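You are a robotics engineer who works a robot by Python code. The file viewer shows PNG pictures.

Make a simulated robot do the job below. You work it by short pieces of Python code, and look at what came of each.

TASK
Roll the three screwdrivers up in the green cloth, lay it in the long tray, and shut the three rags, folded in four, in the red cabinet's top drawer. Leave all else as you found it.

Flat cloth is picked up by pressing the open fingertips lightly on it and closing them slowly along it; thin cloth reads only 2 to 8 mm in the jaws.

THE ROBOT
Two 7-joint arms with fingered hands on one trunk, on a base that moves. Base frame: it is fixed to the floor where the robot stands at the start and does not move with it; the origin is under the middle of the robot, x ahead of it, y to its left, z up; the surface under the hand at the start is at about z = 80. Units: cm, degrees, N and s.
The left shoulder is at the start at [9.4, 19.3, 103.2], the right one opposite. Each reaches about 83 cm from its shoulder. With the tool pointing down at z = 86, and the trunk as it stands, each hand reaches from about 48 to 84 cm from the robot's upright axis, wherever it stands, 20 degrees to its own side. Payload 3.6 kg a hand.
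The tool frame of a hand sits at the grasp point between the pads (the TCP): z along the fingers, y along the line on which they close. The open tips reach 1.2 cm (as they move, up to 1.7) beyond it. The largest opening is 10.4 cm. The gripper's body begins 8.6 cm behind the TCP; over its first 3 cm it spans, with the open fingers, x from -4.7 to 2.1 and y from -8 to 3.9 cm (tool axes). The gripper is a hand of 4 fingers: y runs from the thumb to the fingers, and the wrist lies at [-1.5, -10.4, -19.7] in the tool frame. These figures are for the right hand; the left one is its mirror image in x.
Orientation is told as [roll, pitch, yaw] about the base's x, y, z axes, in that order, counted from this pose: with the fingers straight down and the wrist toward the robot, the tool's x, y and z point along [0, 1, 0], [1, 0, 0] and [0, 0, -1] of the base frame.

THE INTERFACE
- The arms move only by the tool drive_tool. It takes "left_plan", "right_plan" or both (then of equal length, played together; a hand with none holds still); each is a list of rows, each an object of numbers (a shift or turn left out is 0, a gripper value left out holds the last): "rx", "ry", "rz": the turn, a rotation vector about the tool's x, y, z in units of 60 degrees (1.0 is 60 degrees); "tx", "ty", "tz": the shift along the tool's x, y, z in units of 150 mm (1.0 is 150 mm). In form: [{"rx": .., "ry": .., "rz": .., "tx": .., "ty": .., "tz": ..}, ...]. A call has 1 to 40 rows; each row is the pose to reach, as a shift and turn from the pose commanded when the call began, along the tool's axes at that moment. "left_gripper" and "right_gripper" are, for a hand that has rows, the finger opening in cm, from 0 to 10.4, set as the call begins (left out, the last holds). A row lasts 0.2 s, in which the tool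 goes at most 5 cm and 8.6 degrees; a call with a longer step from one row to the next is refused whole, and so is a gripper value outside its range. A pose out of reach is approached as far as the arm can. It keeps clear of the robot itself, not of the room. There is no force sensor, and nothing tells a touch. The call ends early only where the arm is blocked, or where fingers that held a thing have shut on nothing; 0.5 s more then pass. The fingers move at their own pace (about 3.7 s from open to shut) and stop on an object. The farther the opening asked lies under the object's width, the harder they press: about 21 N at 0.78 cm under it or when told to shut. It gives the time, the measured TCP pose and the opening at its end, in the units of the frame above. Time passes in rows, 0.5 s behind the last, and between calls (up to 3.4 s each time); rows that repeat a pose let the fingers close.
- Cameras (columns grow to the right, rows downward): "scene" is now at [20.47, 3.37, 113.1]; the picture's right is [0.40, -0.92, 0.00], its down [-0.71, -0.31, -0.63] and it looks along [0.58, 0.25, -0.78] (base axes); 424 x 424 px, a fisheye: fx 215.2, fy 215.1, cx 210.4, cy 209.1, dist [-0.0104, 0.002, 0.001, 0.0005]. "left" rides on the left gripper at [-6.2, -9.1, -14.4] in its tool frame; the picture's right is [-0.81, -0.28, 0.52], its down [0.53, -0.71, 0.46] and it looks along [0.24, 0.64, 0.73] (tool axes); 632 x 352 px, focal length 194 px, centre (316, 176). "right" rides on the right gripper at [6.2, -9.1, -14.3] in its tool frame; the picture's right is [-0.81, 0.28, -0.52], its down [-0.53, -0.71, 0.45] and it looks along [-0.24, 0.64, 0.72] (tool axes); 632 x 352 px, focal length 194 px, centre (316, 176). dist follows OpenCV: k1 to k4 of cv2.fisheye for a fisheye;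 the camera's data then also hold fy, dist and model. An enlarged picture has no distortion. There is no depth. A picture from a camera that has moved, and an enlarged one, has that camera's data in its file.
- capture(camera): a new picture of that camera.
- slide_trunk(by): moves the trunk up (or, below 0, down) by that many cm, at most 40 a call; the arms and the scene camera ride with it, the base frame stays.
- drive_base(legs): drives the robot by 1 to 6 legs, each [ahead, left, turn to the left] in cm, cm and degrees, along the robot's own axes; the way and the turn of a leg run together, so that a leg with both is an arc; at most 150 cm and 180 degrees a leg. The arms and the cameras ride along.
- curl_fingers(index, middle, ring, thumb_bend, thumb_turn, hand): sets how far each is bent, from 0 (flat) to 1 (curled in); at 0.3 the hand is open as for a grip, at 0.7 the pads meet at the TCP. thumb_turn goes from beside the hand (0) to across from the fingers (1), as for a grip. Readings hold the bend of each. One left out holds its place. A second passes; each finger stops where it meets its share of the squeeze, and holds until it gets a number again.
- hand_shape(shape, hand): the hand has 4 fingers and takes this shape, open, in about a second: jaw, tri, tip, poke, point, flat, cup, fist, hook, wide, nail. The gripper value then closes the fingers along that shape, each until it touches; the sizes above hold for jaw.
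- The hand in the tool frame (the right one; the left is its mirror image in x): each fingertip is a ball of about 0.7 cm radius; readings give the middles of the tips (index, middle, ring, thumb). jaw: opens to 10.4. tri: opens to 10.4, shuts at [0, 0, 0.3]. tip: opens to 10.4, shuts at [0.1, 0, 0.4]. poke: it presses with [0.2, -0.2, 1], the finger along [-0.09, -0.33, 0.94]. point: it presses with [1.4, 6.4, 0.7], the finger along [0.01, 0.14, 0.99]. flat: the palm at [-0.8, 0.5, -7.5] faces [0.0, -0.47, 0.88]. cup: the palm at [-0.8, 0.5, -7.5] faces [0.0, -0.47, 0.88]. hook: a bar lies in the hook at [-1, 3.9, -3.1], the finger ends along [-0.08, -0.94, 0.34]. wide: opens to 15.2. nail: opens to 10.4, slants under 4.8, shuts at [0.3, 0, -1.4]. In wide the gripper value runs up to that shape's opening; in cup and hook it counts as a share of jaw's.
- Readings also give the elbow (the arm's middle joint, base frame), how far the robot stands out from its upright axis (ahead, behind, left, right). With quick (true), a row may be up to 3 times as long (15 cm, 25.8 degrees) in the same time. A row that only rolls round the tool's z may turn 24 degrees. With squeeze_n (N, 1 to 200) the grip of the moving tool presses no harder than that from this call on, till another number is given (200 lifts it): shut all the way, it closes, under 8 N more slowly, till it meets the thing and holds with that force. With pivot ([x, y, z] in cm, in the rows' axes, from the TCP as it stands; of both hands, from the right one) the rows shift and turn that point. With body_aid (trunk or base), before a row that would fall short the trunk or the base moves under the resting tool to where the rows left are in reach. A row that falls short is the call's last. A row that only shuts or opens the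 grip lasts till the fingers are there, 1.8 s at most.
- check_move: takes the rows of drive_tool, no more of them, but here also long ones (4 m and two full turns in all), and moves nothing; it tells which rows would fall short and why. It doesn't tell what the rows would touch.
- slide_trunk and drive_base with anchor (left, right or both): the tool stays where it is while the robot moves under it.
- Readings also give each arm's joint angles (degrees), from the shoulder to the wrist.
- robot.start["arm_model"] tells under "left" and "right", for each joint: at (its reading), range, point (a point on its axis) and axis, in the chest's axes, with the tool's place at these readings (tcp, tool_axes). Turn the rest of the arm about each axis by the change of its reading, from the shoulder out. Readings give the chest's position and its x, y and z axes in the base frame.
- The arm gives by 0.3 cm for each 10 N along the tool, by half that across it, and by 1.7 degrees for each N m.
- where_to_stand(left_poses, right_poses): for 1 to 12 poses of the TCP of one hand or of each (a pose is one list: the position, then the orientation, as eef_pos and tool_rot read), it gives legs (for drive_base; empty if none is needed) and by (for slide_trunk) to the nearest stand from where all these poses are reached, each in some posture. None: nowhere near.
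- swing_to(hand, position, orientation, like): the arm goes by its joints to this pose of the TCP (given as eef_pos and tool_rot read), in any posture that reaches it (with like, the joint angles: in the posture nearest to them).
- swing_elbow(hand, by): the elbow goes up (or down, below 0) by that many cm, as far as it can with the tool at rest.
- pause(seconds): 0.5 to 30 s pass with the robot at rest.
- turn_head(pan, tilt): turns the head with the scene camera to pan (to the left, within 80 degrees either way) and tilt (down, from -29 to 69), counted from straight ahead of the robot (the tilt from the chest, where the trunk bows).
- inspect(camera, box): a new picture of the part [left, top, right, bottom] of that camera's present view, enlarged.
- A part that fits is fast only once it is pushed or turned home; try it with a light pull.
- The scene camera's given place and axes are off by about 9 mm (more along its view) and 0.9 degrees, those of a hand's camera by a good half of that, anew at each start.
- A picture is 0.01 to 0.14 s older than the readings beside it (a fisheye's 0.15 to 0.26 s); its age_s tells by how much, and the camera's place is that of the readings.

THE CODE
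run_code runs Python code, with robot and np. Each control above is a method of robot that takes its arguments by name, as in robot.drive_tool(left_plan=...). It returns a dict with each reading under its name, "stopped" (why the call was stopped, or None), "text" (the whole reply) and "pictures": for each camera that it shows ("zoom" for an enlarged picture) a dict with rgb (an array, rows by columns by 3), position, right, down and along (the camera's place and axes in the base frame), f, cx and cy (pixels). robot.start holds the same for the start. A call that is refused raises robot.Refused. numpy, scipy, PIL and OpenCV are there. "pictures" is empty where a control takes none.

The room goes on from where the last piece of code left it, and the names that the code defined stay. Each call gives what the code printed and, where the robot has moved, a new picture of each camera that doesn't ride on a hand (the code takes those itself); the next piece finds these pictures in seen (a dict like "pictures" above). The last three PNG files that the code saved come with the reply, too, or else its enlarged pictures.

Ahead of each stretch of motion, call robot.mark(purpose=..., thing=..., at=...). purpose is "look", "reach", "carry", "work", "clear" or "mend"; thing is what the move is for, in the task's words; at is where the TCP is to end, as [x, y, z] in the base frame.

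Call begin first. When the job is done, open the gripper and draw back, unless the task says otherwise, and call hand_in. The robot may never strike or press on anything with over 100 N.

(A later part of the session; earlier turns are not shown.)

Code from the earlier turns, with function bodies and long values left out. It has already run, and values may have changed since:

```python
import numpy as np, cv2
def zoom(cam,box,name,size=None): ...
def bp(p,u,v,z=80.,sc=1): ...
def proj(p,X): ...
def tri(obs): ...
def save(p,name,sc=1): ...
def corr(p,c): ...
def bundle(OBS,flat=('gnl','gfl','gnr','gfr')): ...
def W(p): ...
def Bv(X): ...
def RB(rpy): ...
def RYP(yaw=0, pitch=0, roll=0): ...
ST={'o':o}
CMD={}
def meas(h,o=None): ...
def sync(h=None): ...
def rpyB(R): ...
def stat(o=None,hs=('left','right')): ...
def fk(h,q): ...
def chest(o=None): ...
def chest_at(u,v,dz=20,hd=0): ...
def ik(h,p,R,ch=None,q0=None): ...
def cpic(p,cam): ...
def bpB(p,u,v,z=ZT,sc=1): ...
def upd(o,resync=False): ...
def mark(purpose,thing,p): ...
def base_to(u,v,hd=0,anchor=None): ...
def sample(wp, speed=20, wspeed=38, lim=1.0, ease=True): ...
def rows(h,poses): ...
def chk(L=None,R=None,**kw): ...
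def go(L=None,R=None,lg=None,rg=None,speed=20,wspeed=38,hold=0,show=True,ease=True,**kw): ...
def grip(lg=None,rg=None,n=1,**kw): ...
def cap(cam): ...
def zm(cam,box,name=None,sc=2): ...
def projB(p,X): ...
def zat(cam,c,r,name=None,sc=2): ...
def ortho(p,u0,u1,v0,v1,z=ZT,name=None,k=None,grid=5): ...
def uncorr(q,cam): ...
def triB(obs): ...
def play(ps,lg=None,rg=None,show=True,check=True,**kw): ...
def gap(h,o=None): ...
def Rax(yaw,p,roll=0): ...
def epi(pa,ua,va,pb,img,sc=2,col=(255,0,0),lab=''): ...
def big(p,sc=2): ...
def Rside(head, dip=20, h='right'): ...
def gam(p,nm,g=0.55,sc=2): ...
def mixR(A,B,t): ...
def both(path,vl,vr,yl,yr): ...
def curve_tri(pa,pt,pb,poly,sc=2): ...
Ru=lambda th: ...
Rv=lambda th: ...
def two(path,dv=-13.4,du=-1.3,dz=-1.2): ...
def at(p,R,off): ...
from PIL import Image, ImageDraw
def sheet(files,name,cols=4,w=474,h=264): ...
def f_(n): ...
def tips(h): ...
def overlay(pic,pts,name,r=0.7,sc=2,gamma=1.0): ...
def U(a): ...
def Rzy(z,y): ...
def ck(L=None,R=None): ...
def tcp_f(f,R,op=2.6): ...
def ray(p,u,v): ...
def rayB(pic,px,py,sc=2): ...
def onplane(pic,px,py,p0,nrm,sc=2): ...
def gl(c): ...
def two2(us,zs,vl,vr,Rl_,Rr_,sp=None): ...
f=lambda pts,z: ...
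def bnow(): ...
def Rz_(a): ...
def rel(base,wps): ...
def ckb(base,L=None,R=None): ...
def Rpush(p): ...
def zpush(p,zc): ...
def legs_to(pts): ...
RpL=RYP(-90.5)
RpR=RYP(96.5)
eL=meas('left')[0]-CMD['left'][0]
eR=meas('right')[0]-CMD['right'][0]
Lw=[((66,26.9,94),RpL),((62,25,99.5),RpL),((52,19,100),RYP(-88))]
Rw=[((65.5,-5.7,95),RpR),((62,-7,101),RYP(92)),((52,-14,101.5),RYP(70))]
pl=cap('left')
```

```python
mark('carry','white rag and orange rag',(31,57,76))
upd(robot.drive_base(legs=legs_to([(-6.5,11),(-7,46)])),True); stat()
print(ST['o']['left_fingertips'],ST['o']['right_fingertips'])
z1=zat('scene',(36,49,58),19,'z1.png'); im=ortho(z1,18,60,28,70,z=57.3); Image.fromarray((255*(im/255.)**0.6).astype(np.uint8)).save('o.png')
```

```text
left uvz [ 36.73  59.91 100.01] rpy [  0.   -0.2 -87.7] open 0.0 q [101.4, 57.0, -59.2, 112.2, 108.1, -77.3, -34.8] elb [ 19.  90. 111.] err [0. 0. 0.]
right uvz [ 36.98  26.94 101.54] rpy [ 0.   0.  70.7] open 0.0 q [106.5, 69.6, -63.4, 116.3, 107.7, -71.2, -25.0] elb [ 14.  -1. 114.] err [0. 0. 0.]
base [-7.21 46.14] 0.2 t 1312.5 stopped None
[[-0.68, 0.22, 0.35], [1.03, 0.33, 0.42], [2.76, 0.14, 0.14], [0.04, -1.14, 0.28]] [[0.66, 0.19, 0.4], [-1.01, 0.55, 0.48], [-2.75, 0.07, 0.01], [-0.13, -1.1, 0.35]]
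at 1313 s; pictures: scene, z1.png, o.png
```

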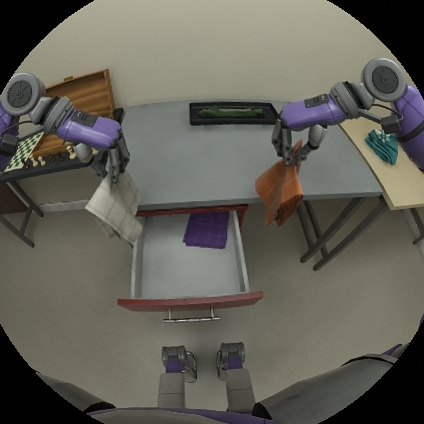

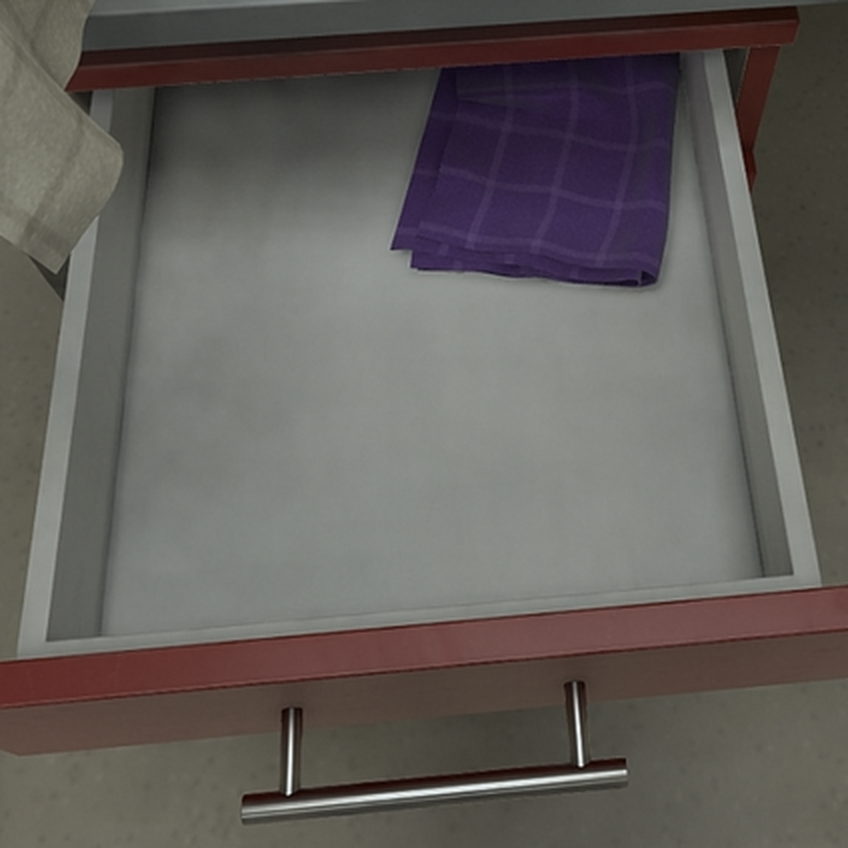

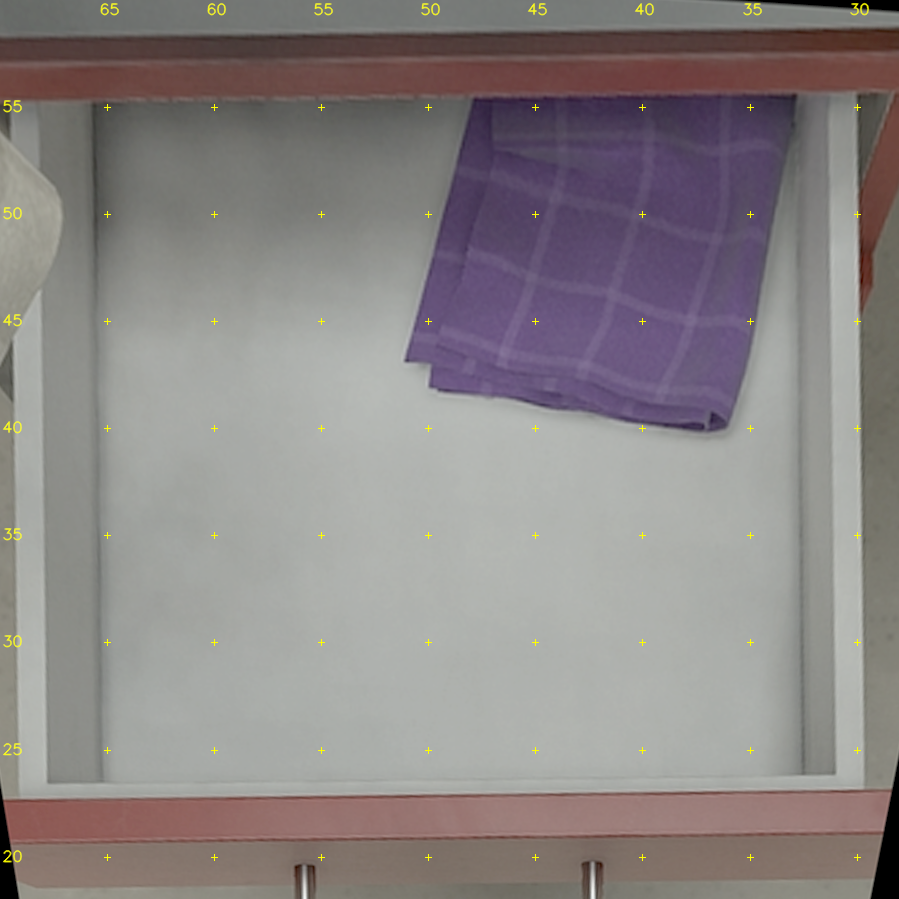

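```python
Rd2=Ru(28)@RYP(-90)
Lw=[((32.5,58,93),mixR(RYP(-88),Rd2,.4)),((31.8,57,76),Rd2)]; Rw=[((36,23,100),RYP(50)),((33,19,97),RYP(15,-5))]
ck(L=Lw,R=Rw)
mark('carry','white rag',(31.8,37,59))
go(L=Lw,R=Rw,speed=14,wspeed=30)
z1=zat('scene',(32,55,66),14,'z1.png'); pr=cap('right'); gam(pr,'r.png',0.8); pl=cap('left'); gam(pl,'l.png',1.0)
```

```text
9 rows: every row is in reach
left uvz [31.91 56.97 76.06] rpy [  0.   27.7 -89.8] open 0.0 q [88.2, 40.1, -85.1, 112.1, 65.3, -75.9, -18.2] elb [ 22.  83. 102.] err [ 0.11 -0.03  0.06]
right uvz [33.03 19.09 97.02] rpy [-0.1 -4.9 15.1] open 0.0 q [96.5, 96.8, -67.7, 142.6, 65.5, -53.3, 40.6] elb [ -0.  -4. 117.] err [0.03 0.09 0.02]
base [-7.22 46.17] 0.2 t 1318.1 stopped None
at 1319 s; pictures: scene, z1.png, r.png, l.png
```

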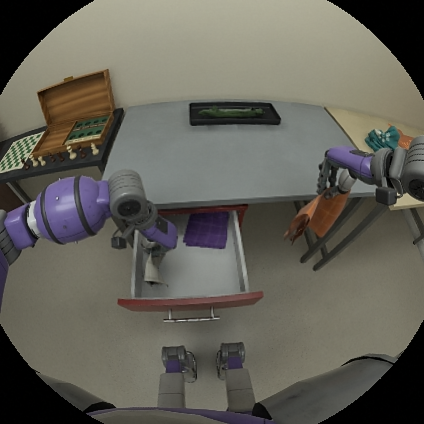

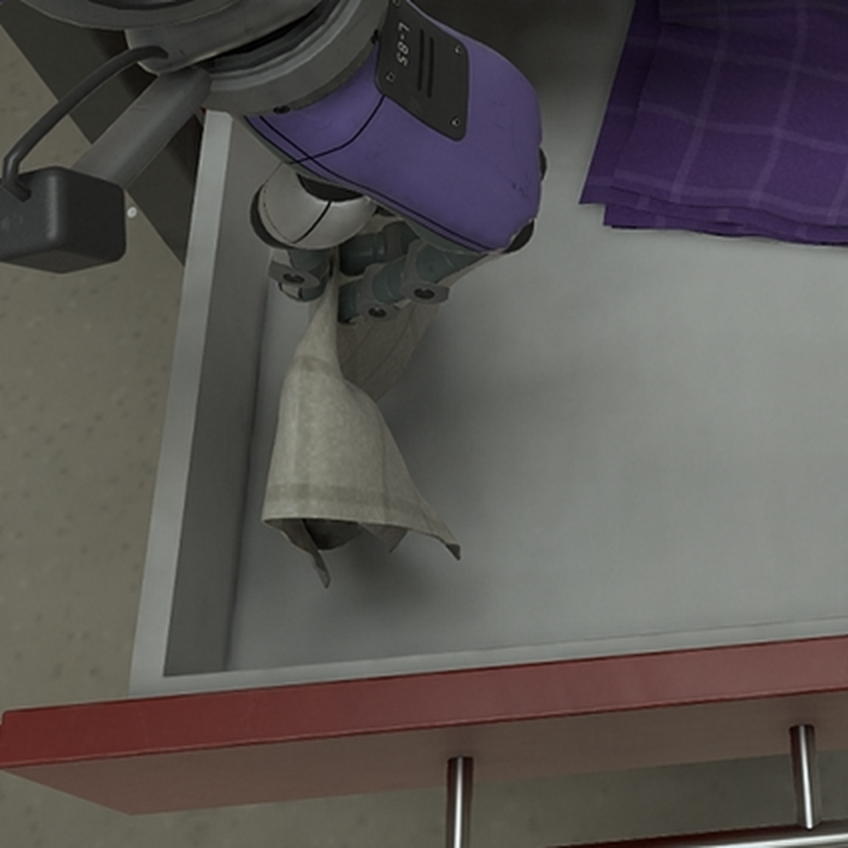

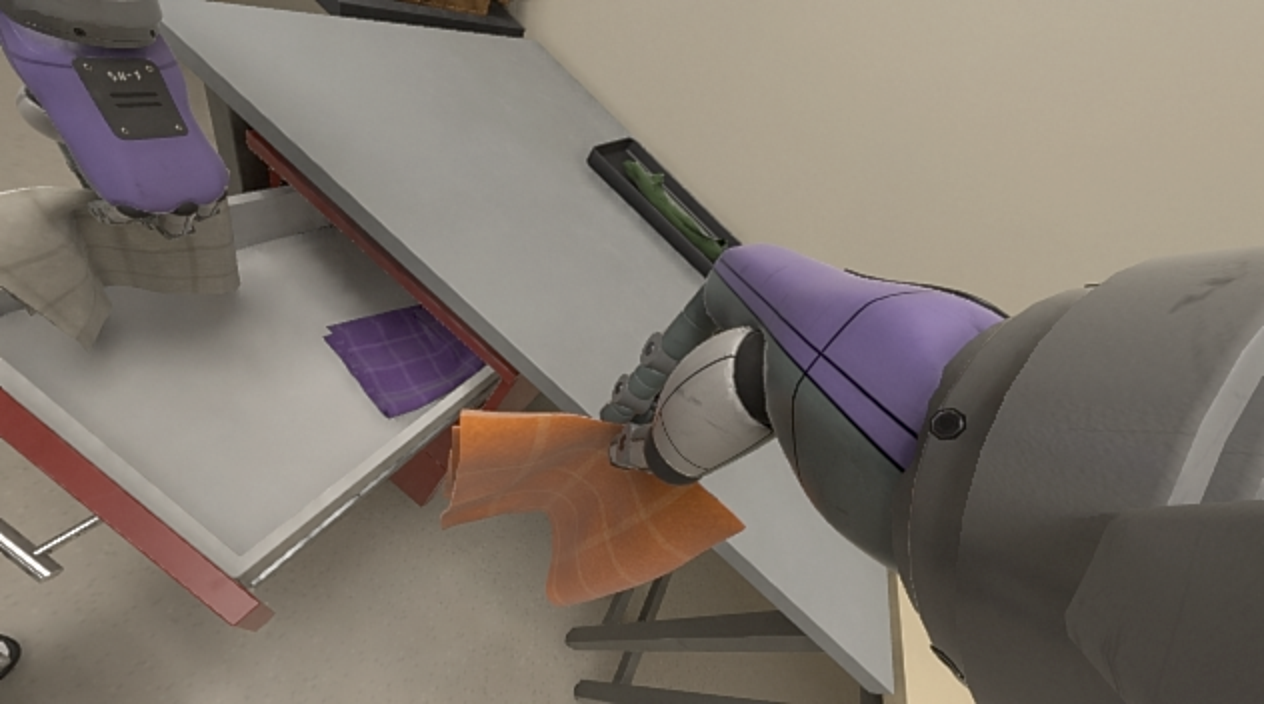

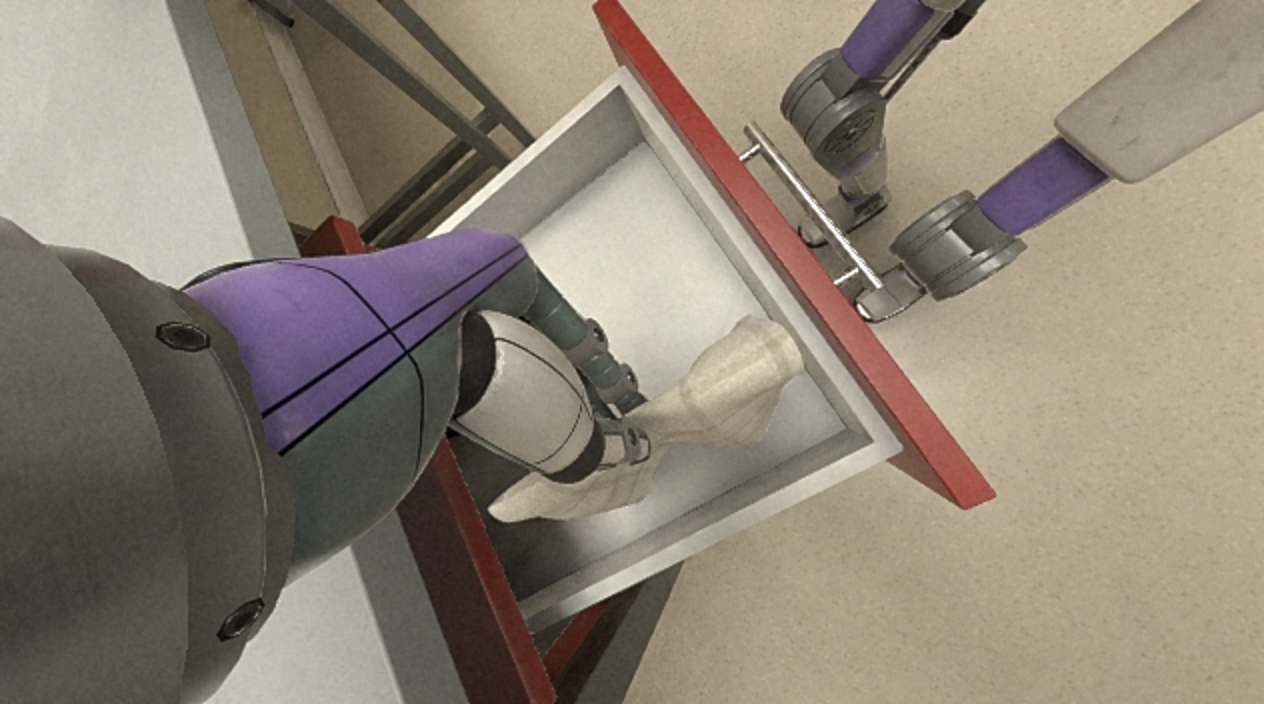

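```python
print('near finger corner',triB([(z1,458,557,2),(pr,92,345,2)]))
z3=zm('right',[0,70,150,190],'z3.png',2); gam(z3,'z3.png',0.8)
z2=zat('scene',(29,56,66),8,'z2.png'); gam(z2,'z2.png',0.7)
for z in (60,62,64,66): print(z,'thumb corner',bpB(z1,327,587,z,2).round(1),'far finger corner',bpB(pr,239,292,z,2).round(1))
print('wing tip near',triB([(z1,262,520,2),(pl,802,365,2)]))
```

```text
near finger corner (array([25.92, 55.22, 62.86]), [0.15, 0.15])
60 thumb corner [25.7 60.8 60. ] far finger corner [38.1 57.6 60. ]
62 thumb corner [25.2 60.3 62. ] far finger corner [37.5 56.2 62. ]
64 thumb corner [24.8 59.8 64. ] far finger corner [36.8 54.9 64. ]
66 thumb corner [24.3 59.3 66. ] far finger corner [36.1 53.5 66. ]
wing tip near (array([24.06, 58.9 , 76.06]), [0.16, 0.16])
at 1319 s; pictures: z3.png, z2.png
```

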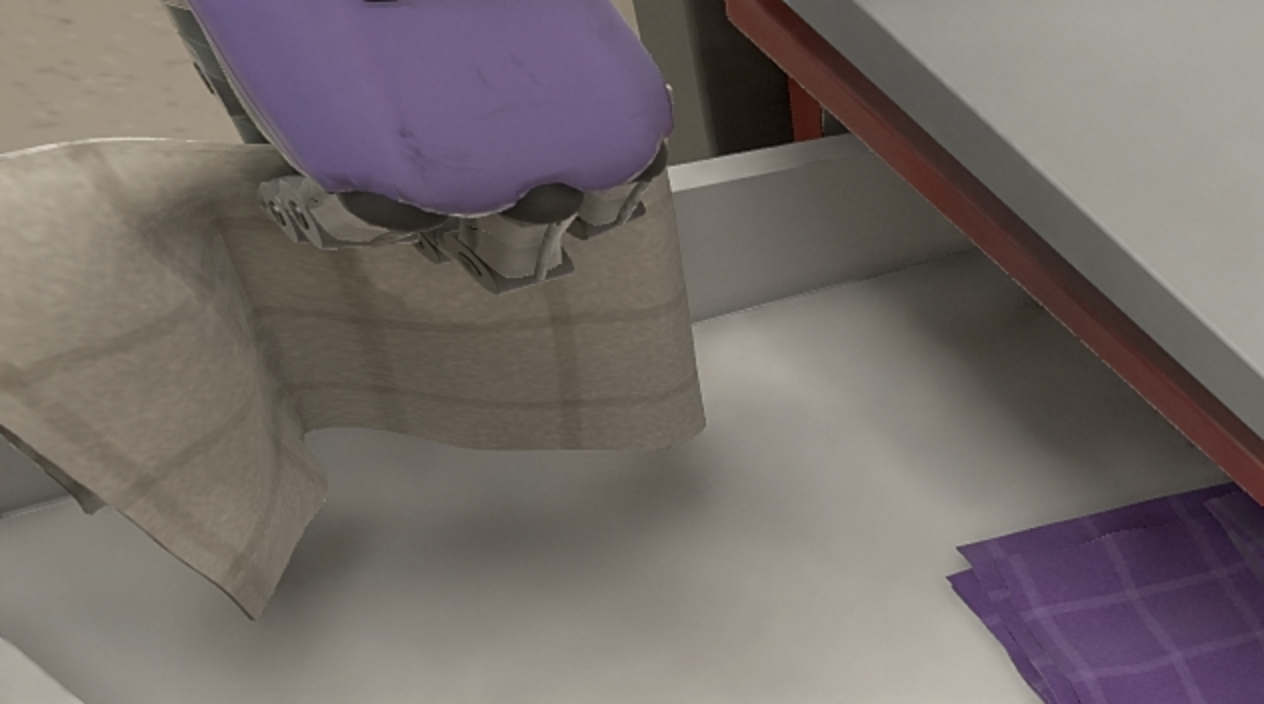

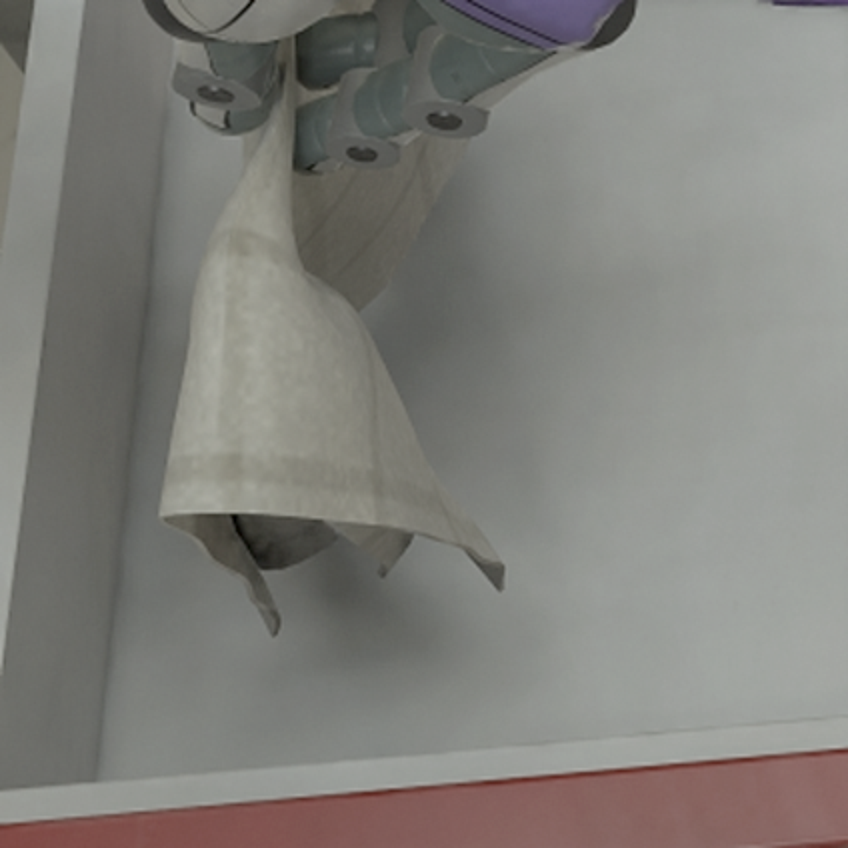

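```python
Rd5=Ru(46)@RYP(-90)
Lw=[((31.8,56.5,71.3),Rd5),((31.8,52.5,69),Rd5),((31.8,49,67),Rd5)]
ck(L=Lw+[((31.8,44.5,63),Rd5),((31.8,41.5,60.5),Rd2),((31.8,37.5,59.3),Ru(-5)@RYP(-90))])
go(L=Lw,speed=7,wspeed=25)
z1=zat('scene',(32,52,62),13,'z1.png'); z3=zm('right',[0,90,170,230],'z3.png',2); gam(z3,'z3.png',0.8); pl=cap('left'); gam(pl,'l.png',1.0)
```

```text
14 rows: every row is in reach
left uvz [31.84 48.98 67.1 ] rpy [ -0.2  46.1 -90.4] open 0.0 q [83.2, 10.5, -94.4, 82.6, 53.6, -84.9, -12.3] elb [25. 68. 97.] err [ 0.04 -0.02  0.1 ]
base [-7.22 46.17] 0.2 t 1321.9 stopped None
at 1322 s; pictures: scene, z1.png, z3.png, l.png
```

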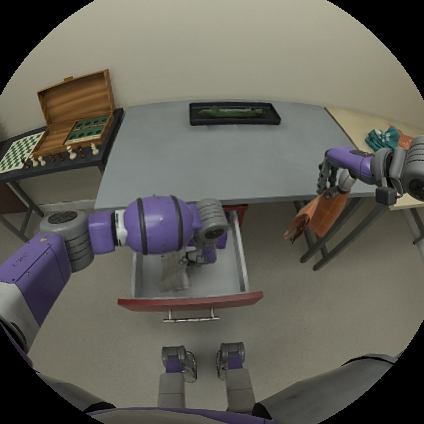

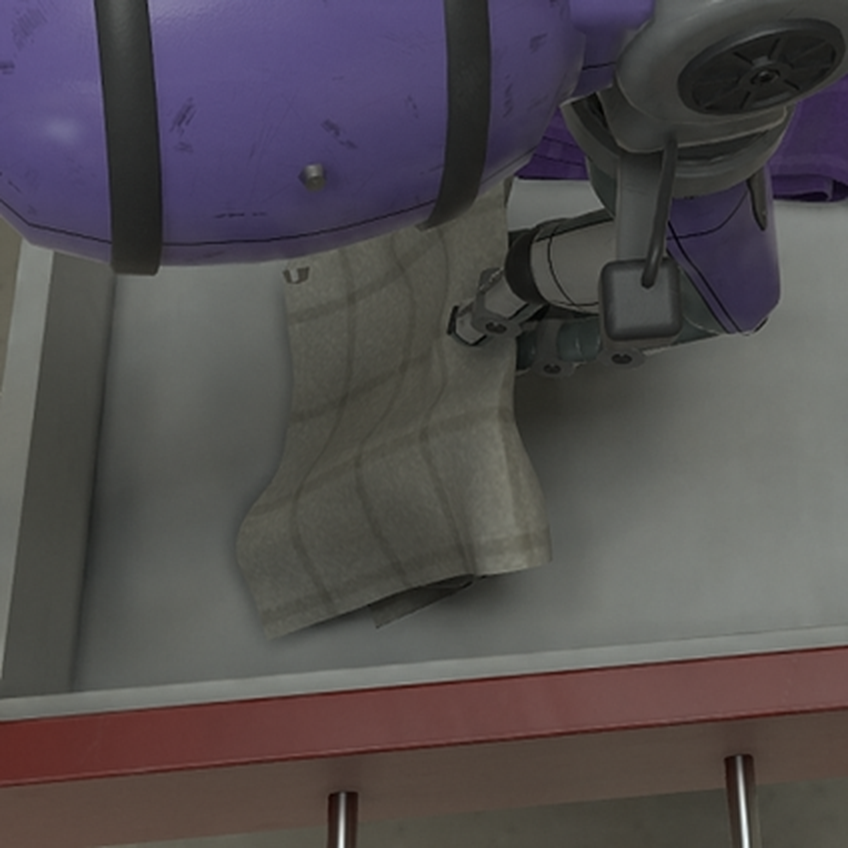

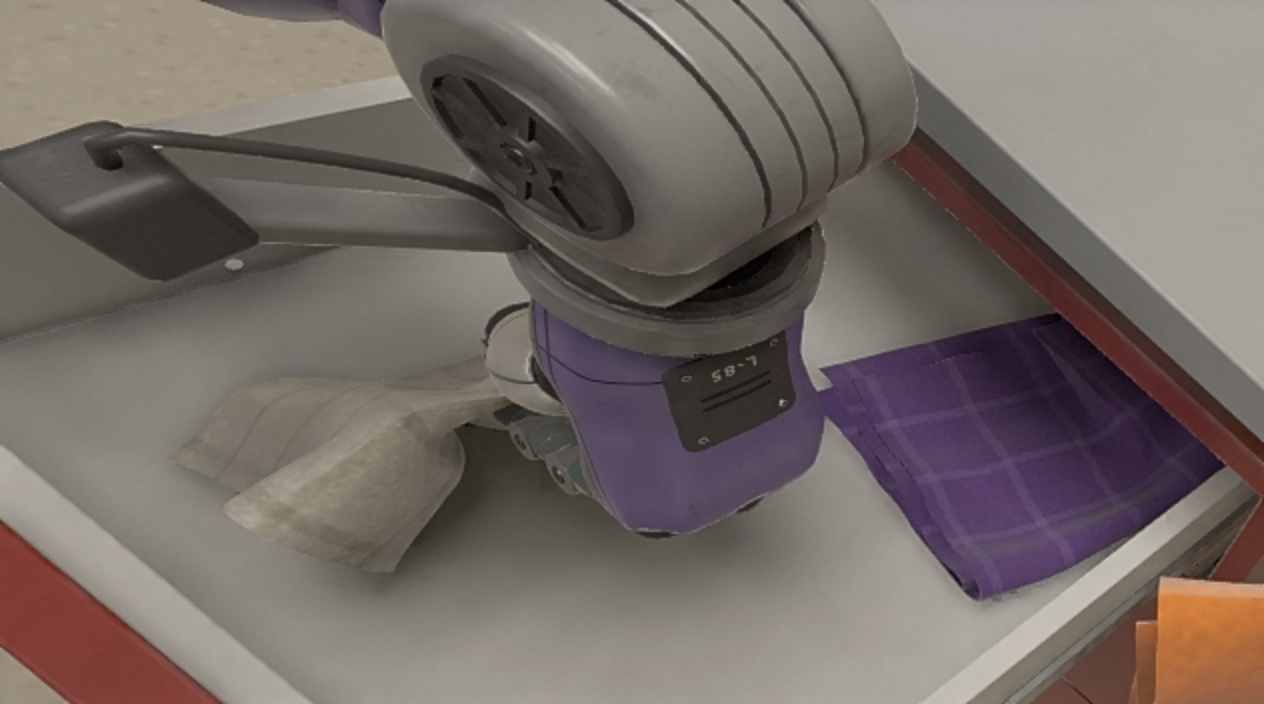

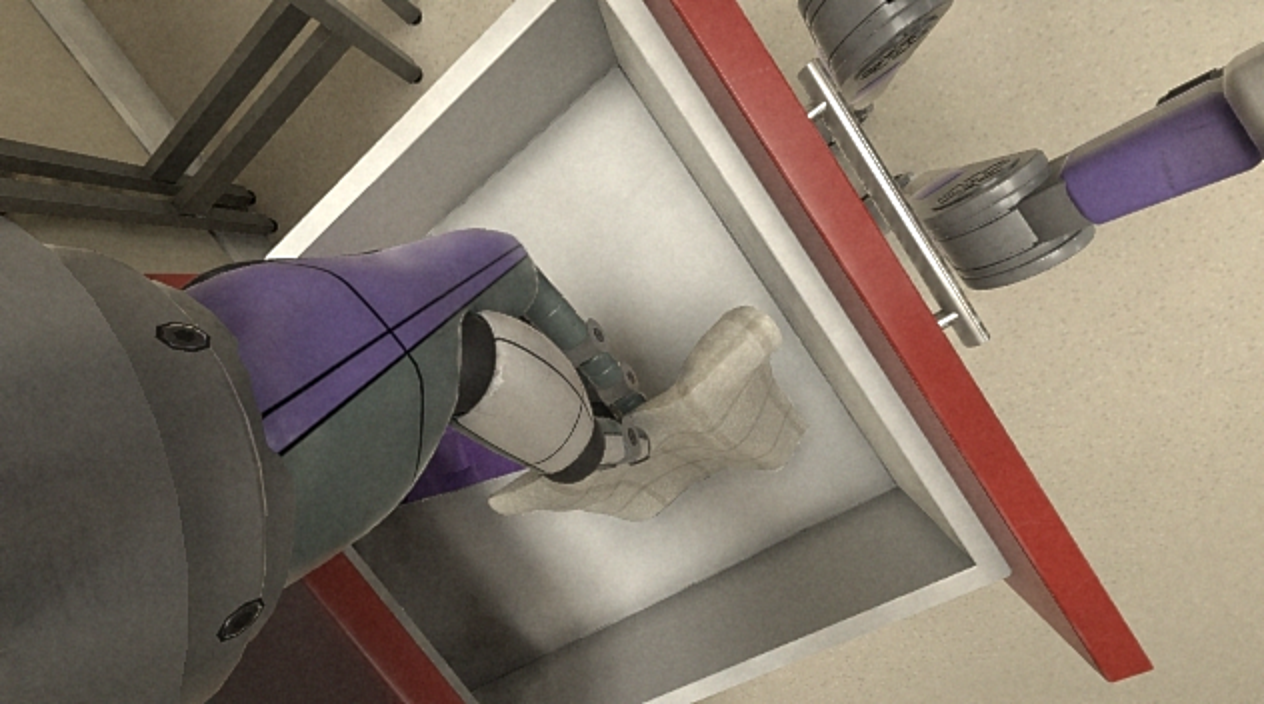

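```python
Lw=[((31.8,45,63.3),Ru(40)@RYP(-90)),((31.8,41.5,60.3),Ru(22)@RYP(-90))]
go(L=Lw,speed=7,wspeed=25)
z1=zat('scene',(32,48,59),13,'z1.png'); z3=zm('right',[0,110,170,250],'z3.png',2); gam(z3,'z3.png',0.8); pl=cap('left'); gam(pl,'l.png',1.0)
```

```text
left uvz [31.9  41.55 60.39] rpy [ -0.1  22.1 -90.2] open 0.0 q [74.6, 10.1, -89.9, 73.5, 54.7, -57.9, -22.7] elb [22. 68. 94.] err [0.1  0.05 0.09]
base [-7.22 46.17] 0.2 t 1324.4 stopped None
at 1324 s; pictures: scene, z1.png, z3.png, l.png
```

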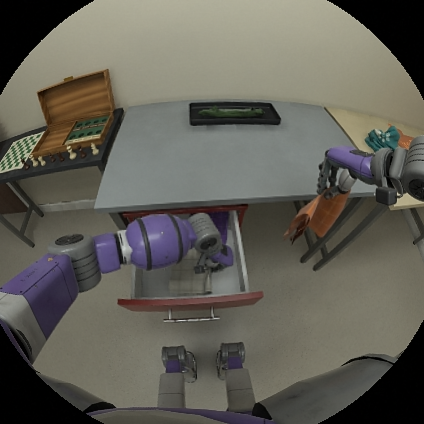

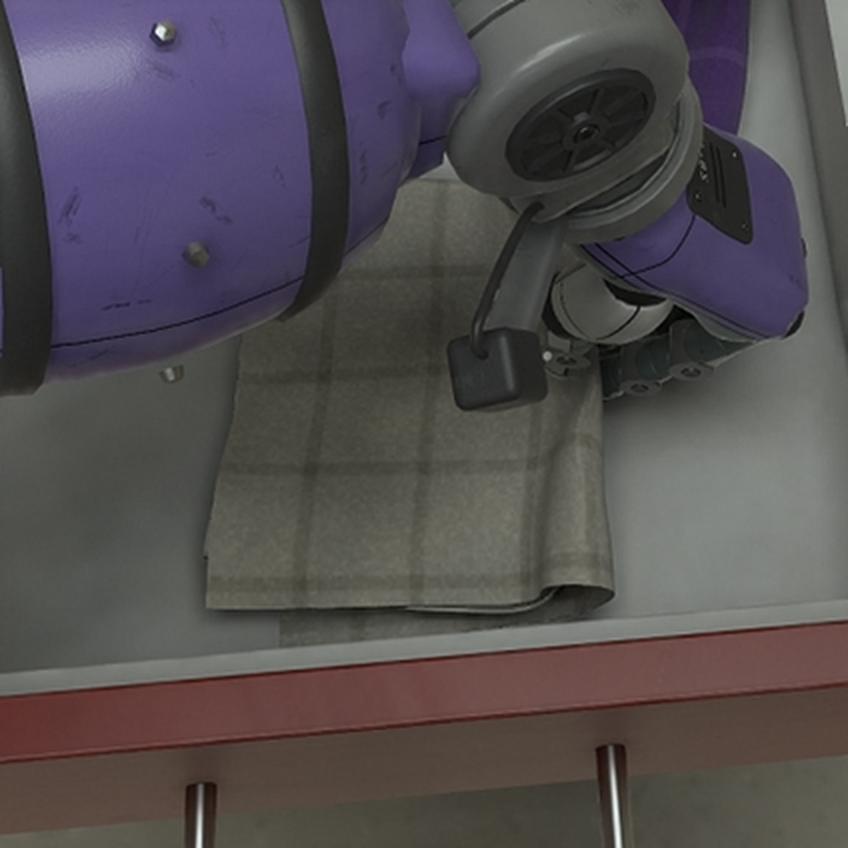

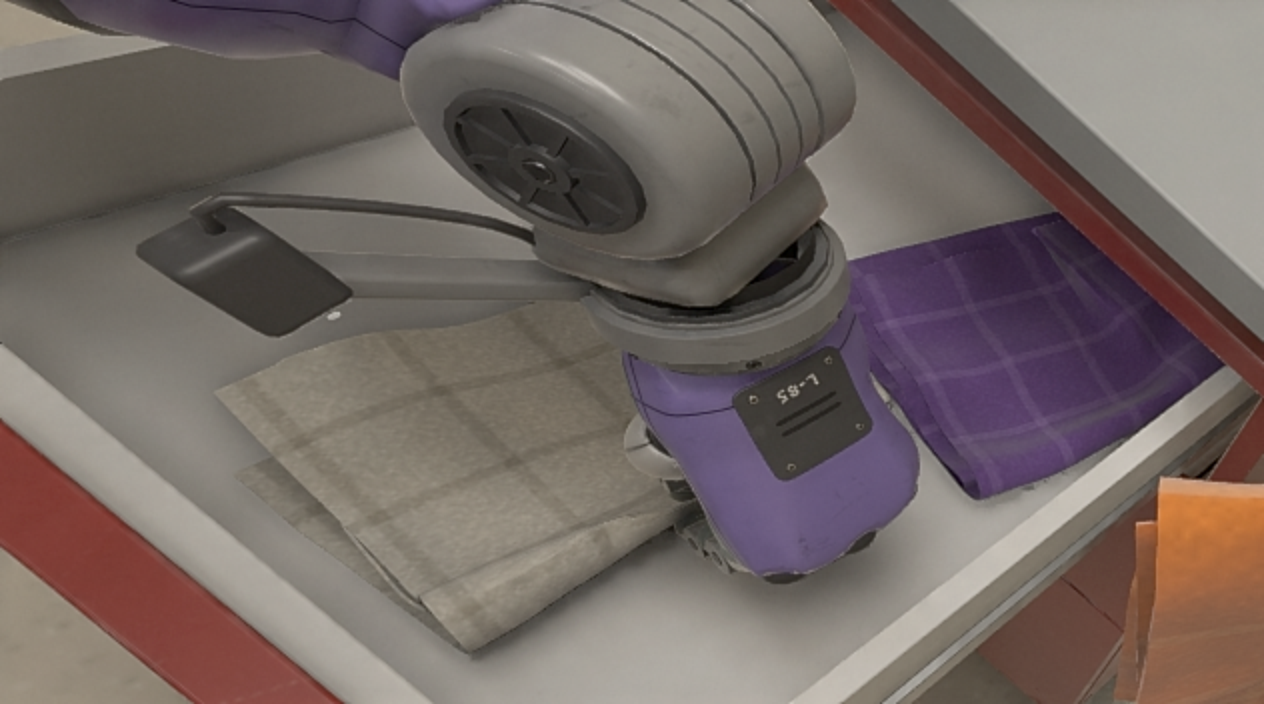

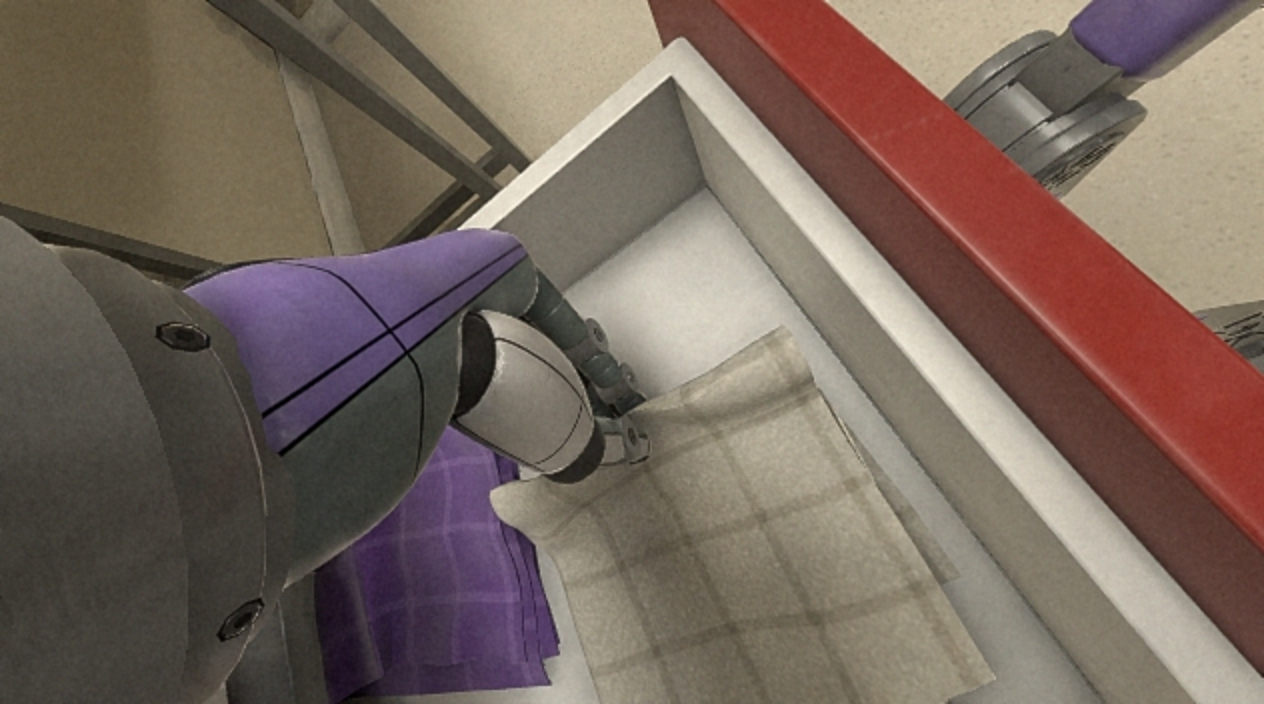

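```python
Rd4=Ru(-8)@RYP(-90)
mark('carry','white rag',(31.6,37.2,59))
go(L=[((31.7,39.3,59.3),Ru(8)@RYP(-90)),((31.6,37.0,59.0),Rd4)],speed=6,wspeed=25)
mark('clear','white rag',(30,78,86))
grip(lg=2.0,n=1)
Lw=[((31.6,37.3,63),Rd4,8),((31,46,76),RYP(-85)),((30,80,86),RYP(-70))]
go(L=Lw,speed=22)
z1=zat('scene',(36,49,58),19,'z1.png'); im=ortho(z1,18,60,28,70,z=57.5); Image.fromarray((255*(im/255.)**0.6).astype(np.uint8)).save('o.png'); pl=cap('left'); gam(pl,'l.png',1.0)
```

```text
left uvz [31.7  36.99 59.07] rpy [ -0.1  -7.9 -90.1] open 0.0 q [64.1, 15.1, -79.2, 68.4, 82.3, -34.2, -60.0] elb [18. 71. 90.] err [ 0.1  -0.01  0.07]
base [-7.22 46.17] 0.2 t 1326.3 stopped None
left uvz [31.69 37.03 59.02] rpy [ -0.1  -7.9 -90. ] open 2.15 q [64.0, 15.1, -79.1, 68.3, 82.4, -34.2, -60.1] elb [18. 71. 90.] err [0.09 0.03 0.02]
base [-7.22 46.17] 0.2 t 1327.7 stopped None
left uvz [30.1  79.95 86.09] rpy [  0.1  -0.4 -70.2] open 2.15 q [71.6, 93.2, -62.7, 111.5, 121.8, -50.9, -69.6] elb [  1.  97. 116.] err [ 0.1  -0.05  0.09]
base [-7.21 46.16] 0.2 t 1331.4 stopped None
at 1331 s; pictures: scene, z1.png, o.png, l.png
```

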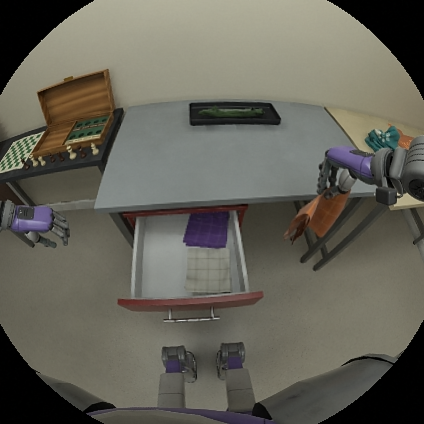

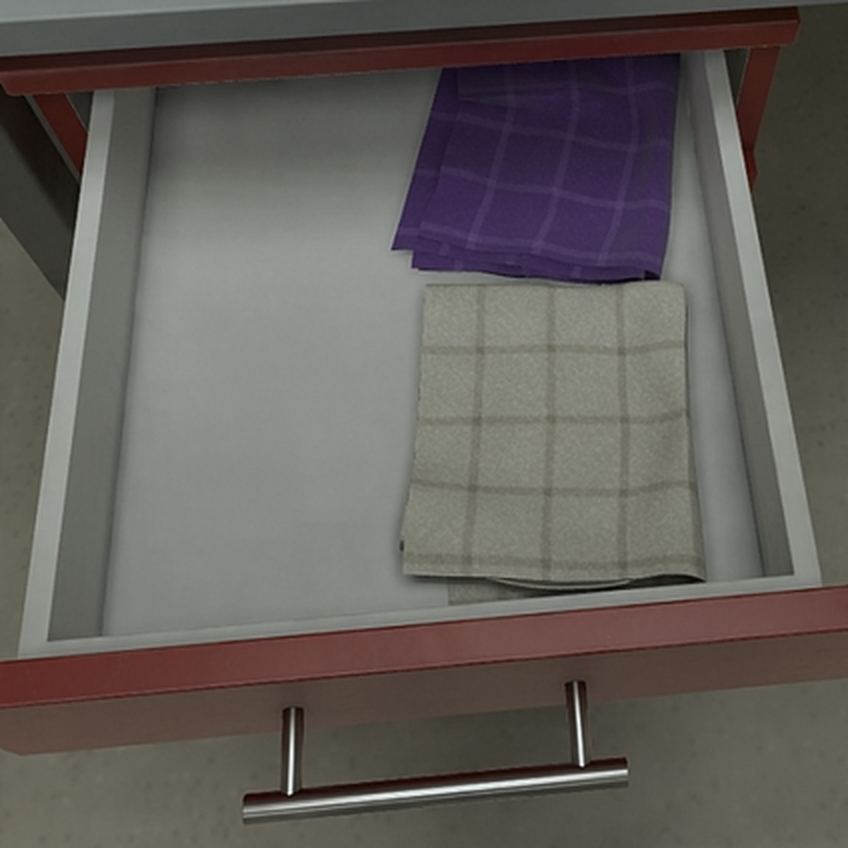

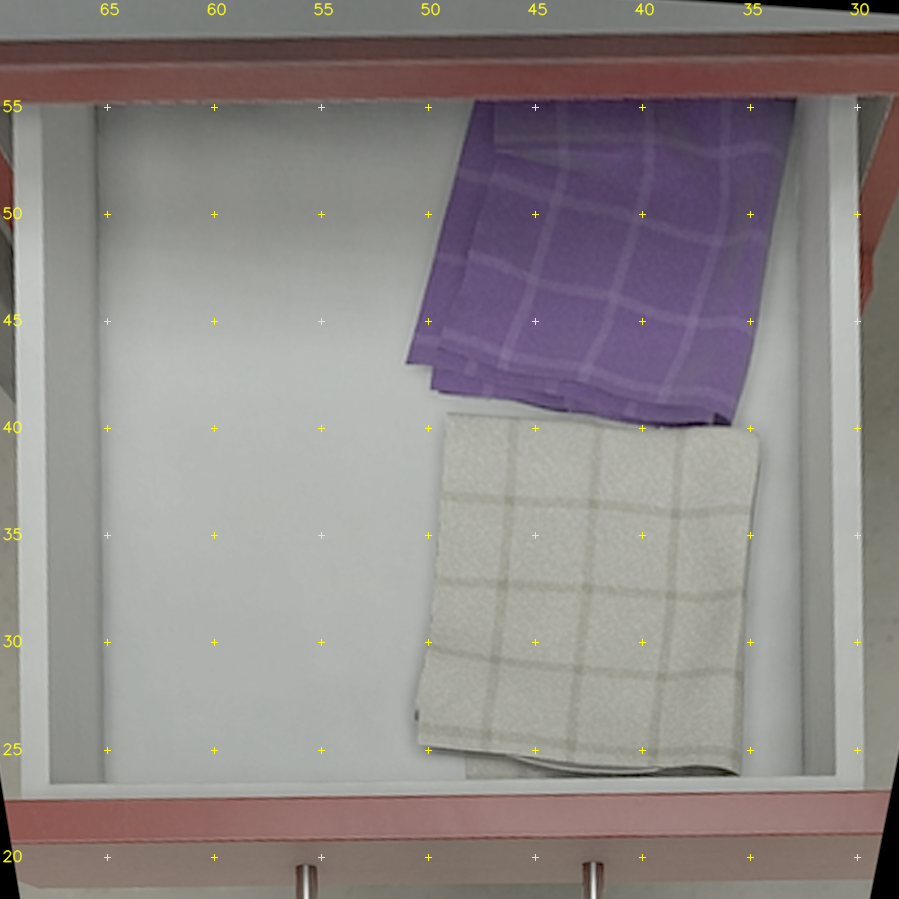

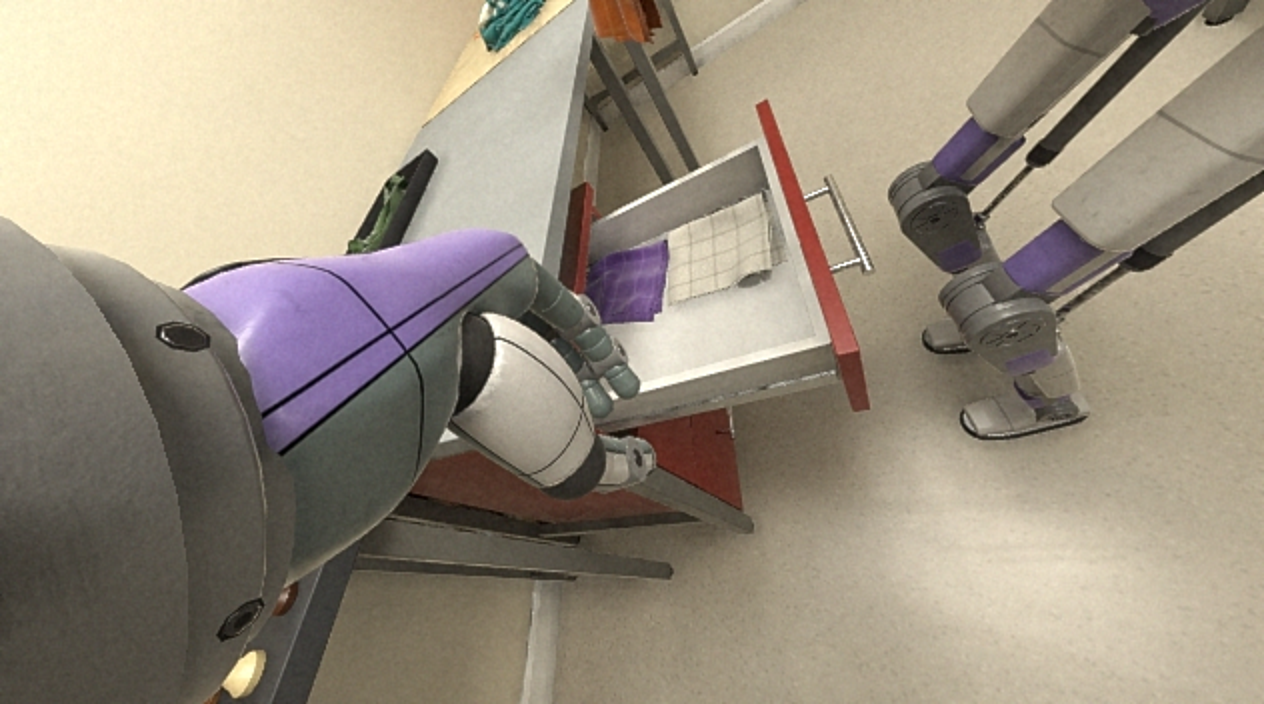

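```python
z2=zm('left',[325,90,405,160],'z2.png',2)
def Ro(t): return Rv(t)@RYP(0)
Rw=[((31,40,96),Ro(5)),((28,56.8,88),Ro(25)),((26.5,57.3,75),Ro(35)),((31,57.3,71),Ro(35)),((35,57.3,66),Ro(28)),((39,57.3,61.5),Ro(15)),((42,57.3,59.2),Ro(-5))]
for b in ((-7.2,46.2),(-7,58),(-7,66),(-10,66)): ckb(b,R=Rw)
z3=zat('scene',(33,19,89),12,'z3.png')
```

```text
(-7.2, 46.2) 22 rows: right hand would fall short: row 1, 2, 3, 4, 5, 6, 7, 8, 9, 10, 11 (row 1: joint 4 at its end (1 is at the shoulder); short by 1.2 cm and 1.0 degrees; another posture of the arm reaches the last pose; with body_aid the robot looks for a place from which the rows are in reach)
(-7, 58) 19 rows: right hand would fall short: row 1, 2, 3, 4, 5, 6, 7, 8 (row 1: joint 4 at its end (1 is at the shoulder); short by 1.3 cm and 2.0 degrees; another posture of the arm reaches the last pose; with body_aid the robot looks for a place from which the rows are in reach)
(-7, 66) 21 rows: right hand would fall short: row 2, 3, 4, 5, 6 (row 2: joint 4 at its end (1 is at the shoulder); short by 0.7 cm and 3.0 degrees; another posture of the arm reaches the last pose; with body_aid the robot looks for a place from which the rows are in reach)
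(-10, 66) 21 rows: every row is in reach
at 1331 s; pictures: scene, z2.png, z3.png
```

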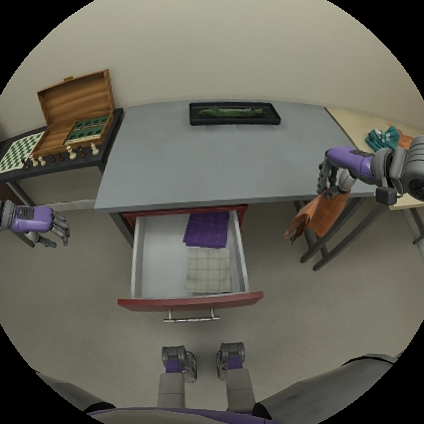

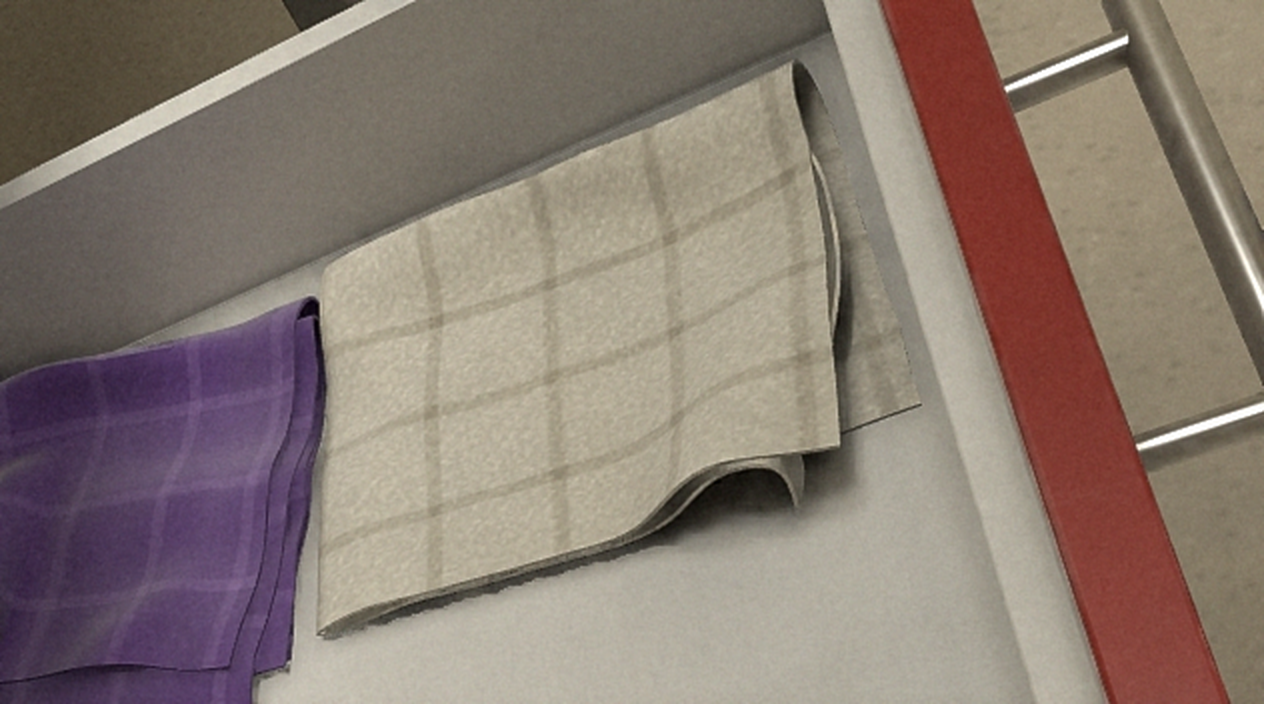

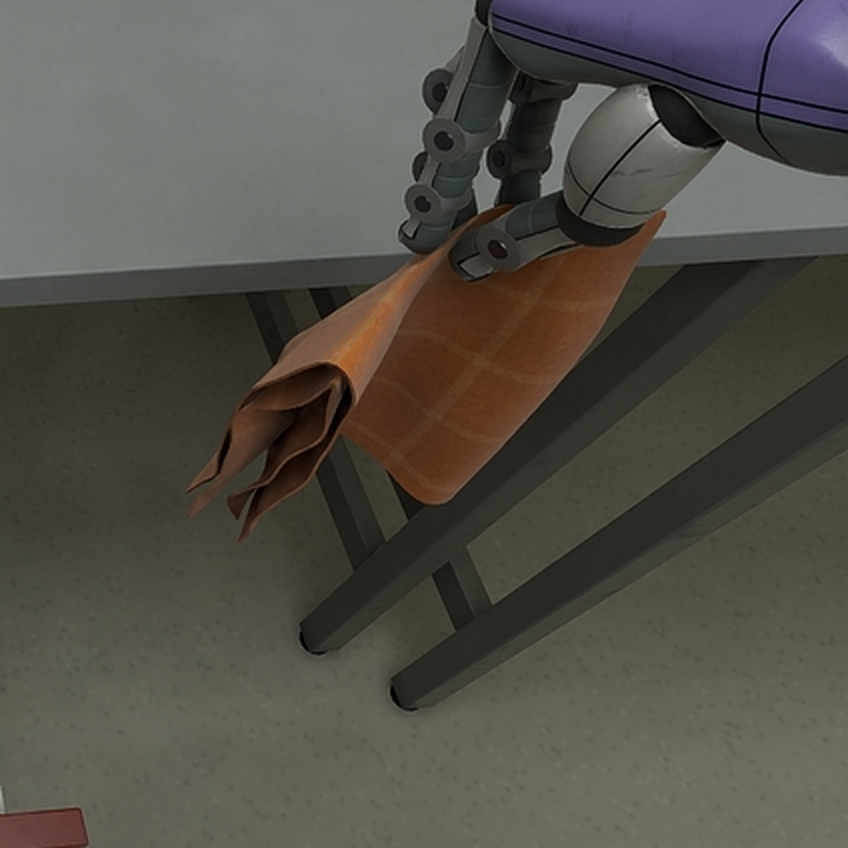

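```python
Rw=[((30,48,93),Ro(10)),((28.5,57.3,86),Ro(28)),((28.5,57.3,76),Ro(35))]
Rw2=[((29,57.3,73),Ro(35)),((33,57.3,70.5),Ro(35)),((36.5,57.3,67),Ro(25)),((40,57.3,62.5),Ro(12)),((43,57.3,59.5),Ro(0)),((44.5,57.3,59),Ro(-10))]
for b in ((-10,62),(-10,66),(-12,63)): ckb(b,R=Rw+Rw2)
```

```text
(-10, 62) 18 rows: right hand would fall short: row 2, 3 (row 2: joint 4 at its end (1 is at the shoulder); short by 4.1 cm and 6.0 degrees; another posture of the arm reaches the last pose; with body_aid the robot looks for a place from which the rows are in reach)
(-10, 66) 18 rows: every row is in reach
(-12, 63) 18 rows: every row is in reach
at 1331 s; pictures: scene
```

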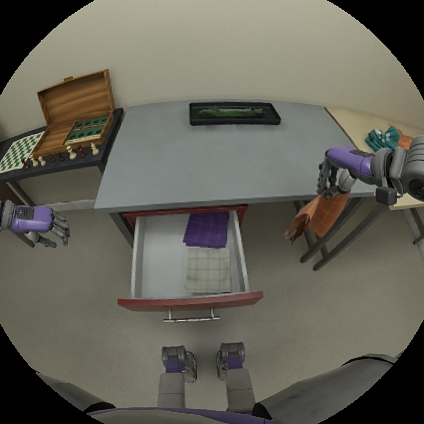

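```python
mark('carry','orange rag',(44,57.3,59))
base_to(-11.5,65,anchor='left'); stat()
go(R=Rw,speed=14,wspeed=30)
print(ST['o']['right_fingertips'])
z1=zat('scene',(28,57,66),13,'z1.png'); z2=zm('left',[290,60,470,260],'z2.png',2); pr=cap('right'); gam(pr,'r.png',0.9)
```

```text
left uvz [30.15 79.98 86.  ] rpy [  0.   -0.2 -70. ] open 2.15 q [82.0, 66.3, -65.8, 122.6, 84.9, -53.5, -21.0] elb [  9. 112. 107.] err [0. 0. 0.]
right uvz [28.79 37.8  97.01] rpy [-0.1 -4.9 15. ] open 0.0 q [96.6, 96.8, -67.5, 142.7, 65.7, -53.4, 40.5] elb [ -5.  14. 117.] err [0. 0. 0.]
base [-11.47  64.89] 0.0 t 1335.8 stopped None
right uvz [28.47 57.31 75.95] rpy [ 0.2 34.8  0.2] open 0.0 q [86.2, 36.0, -81.2, 106.9, 59.5, -86.1, 69.7] elb [ 19.  30. 101.] err [-0.03  0.01 -0.05]
base [-11.48  64.9 ] 0.0 t 1339.1 stopped None
[[0.65, 0.13, 0.36], [-1.01, 0.61, 0.47], [-2.75, 0.07, 0.01], [-0.47, -1.06, 0.27]]
at 1340 s; pictures: scene, z1.png, z2.png, r.png
```

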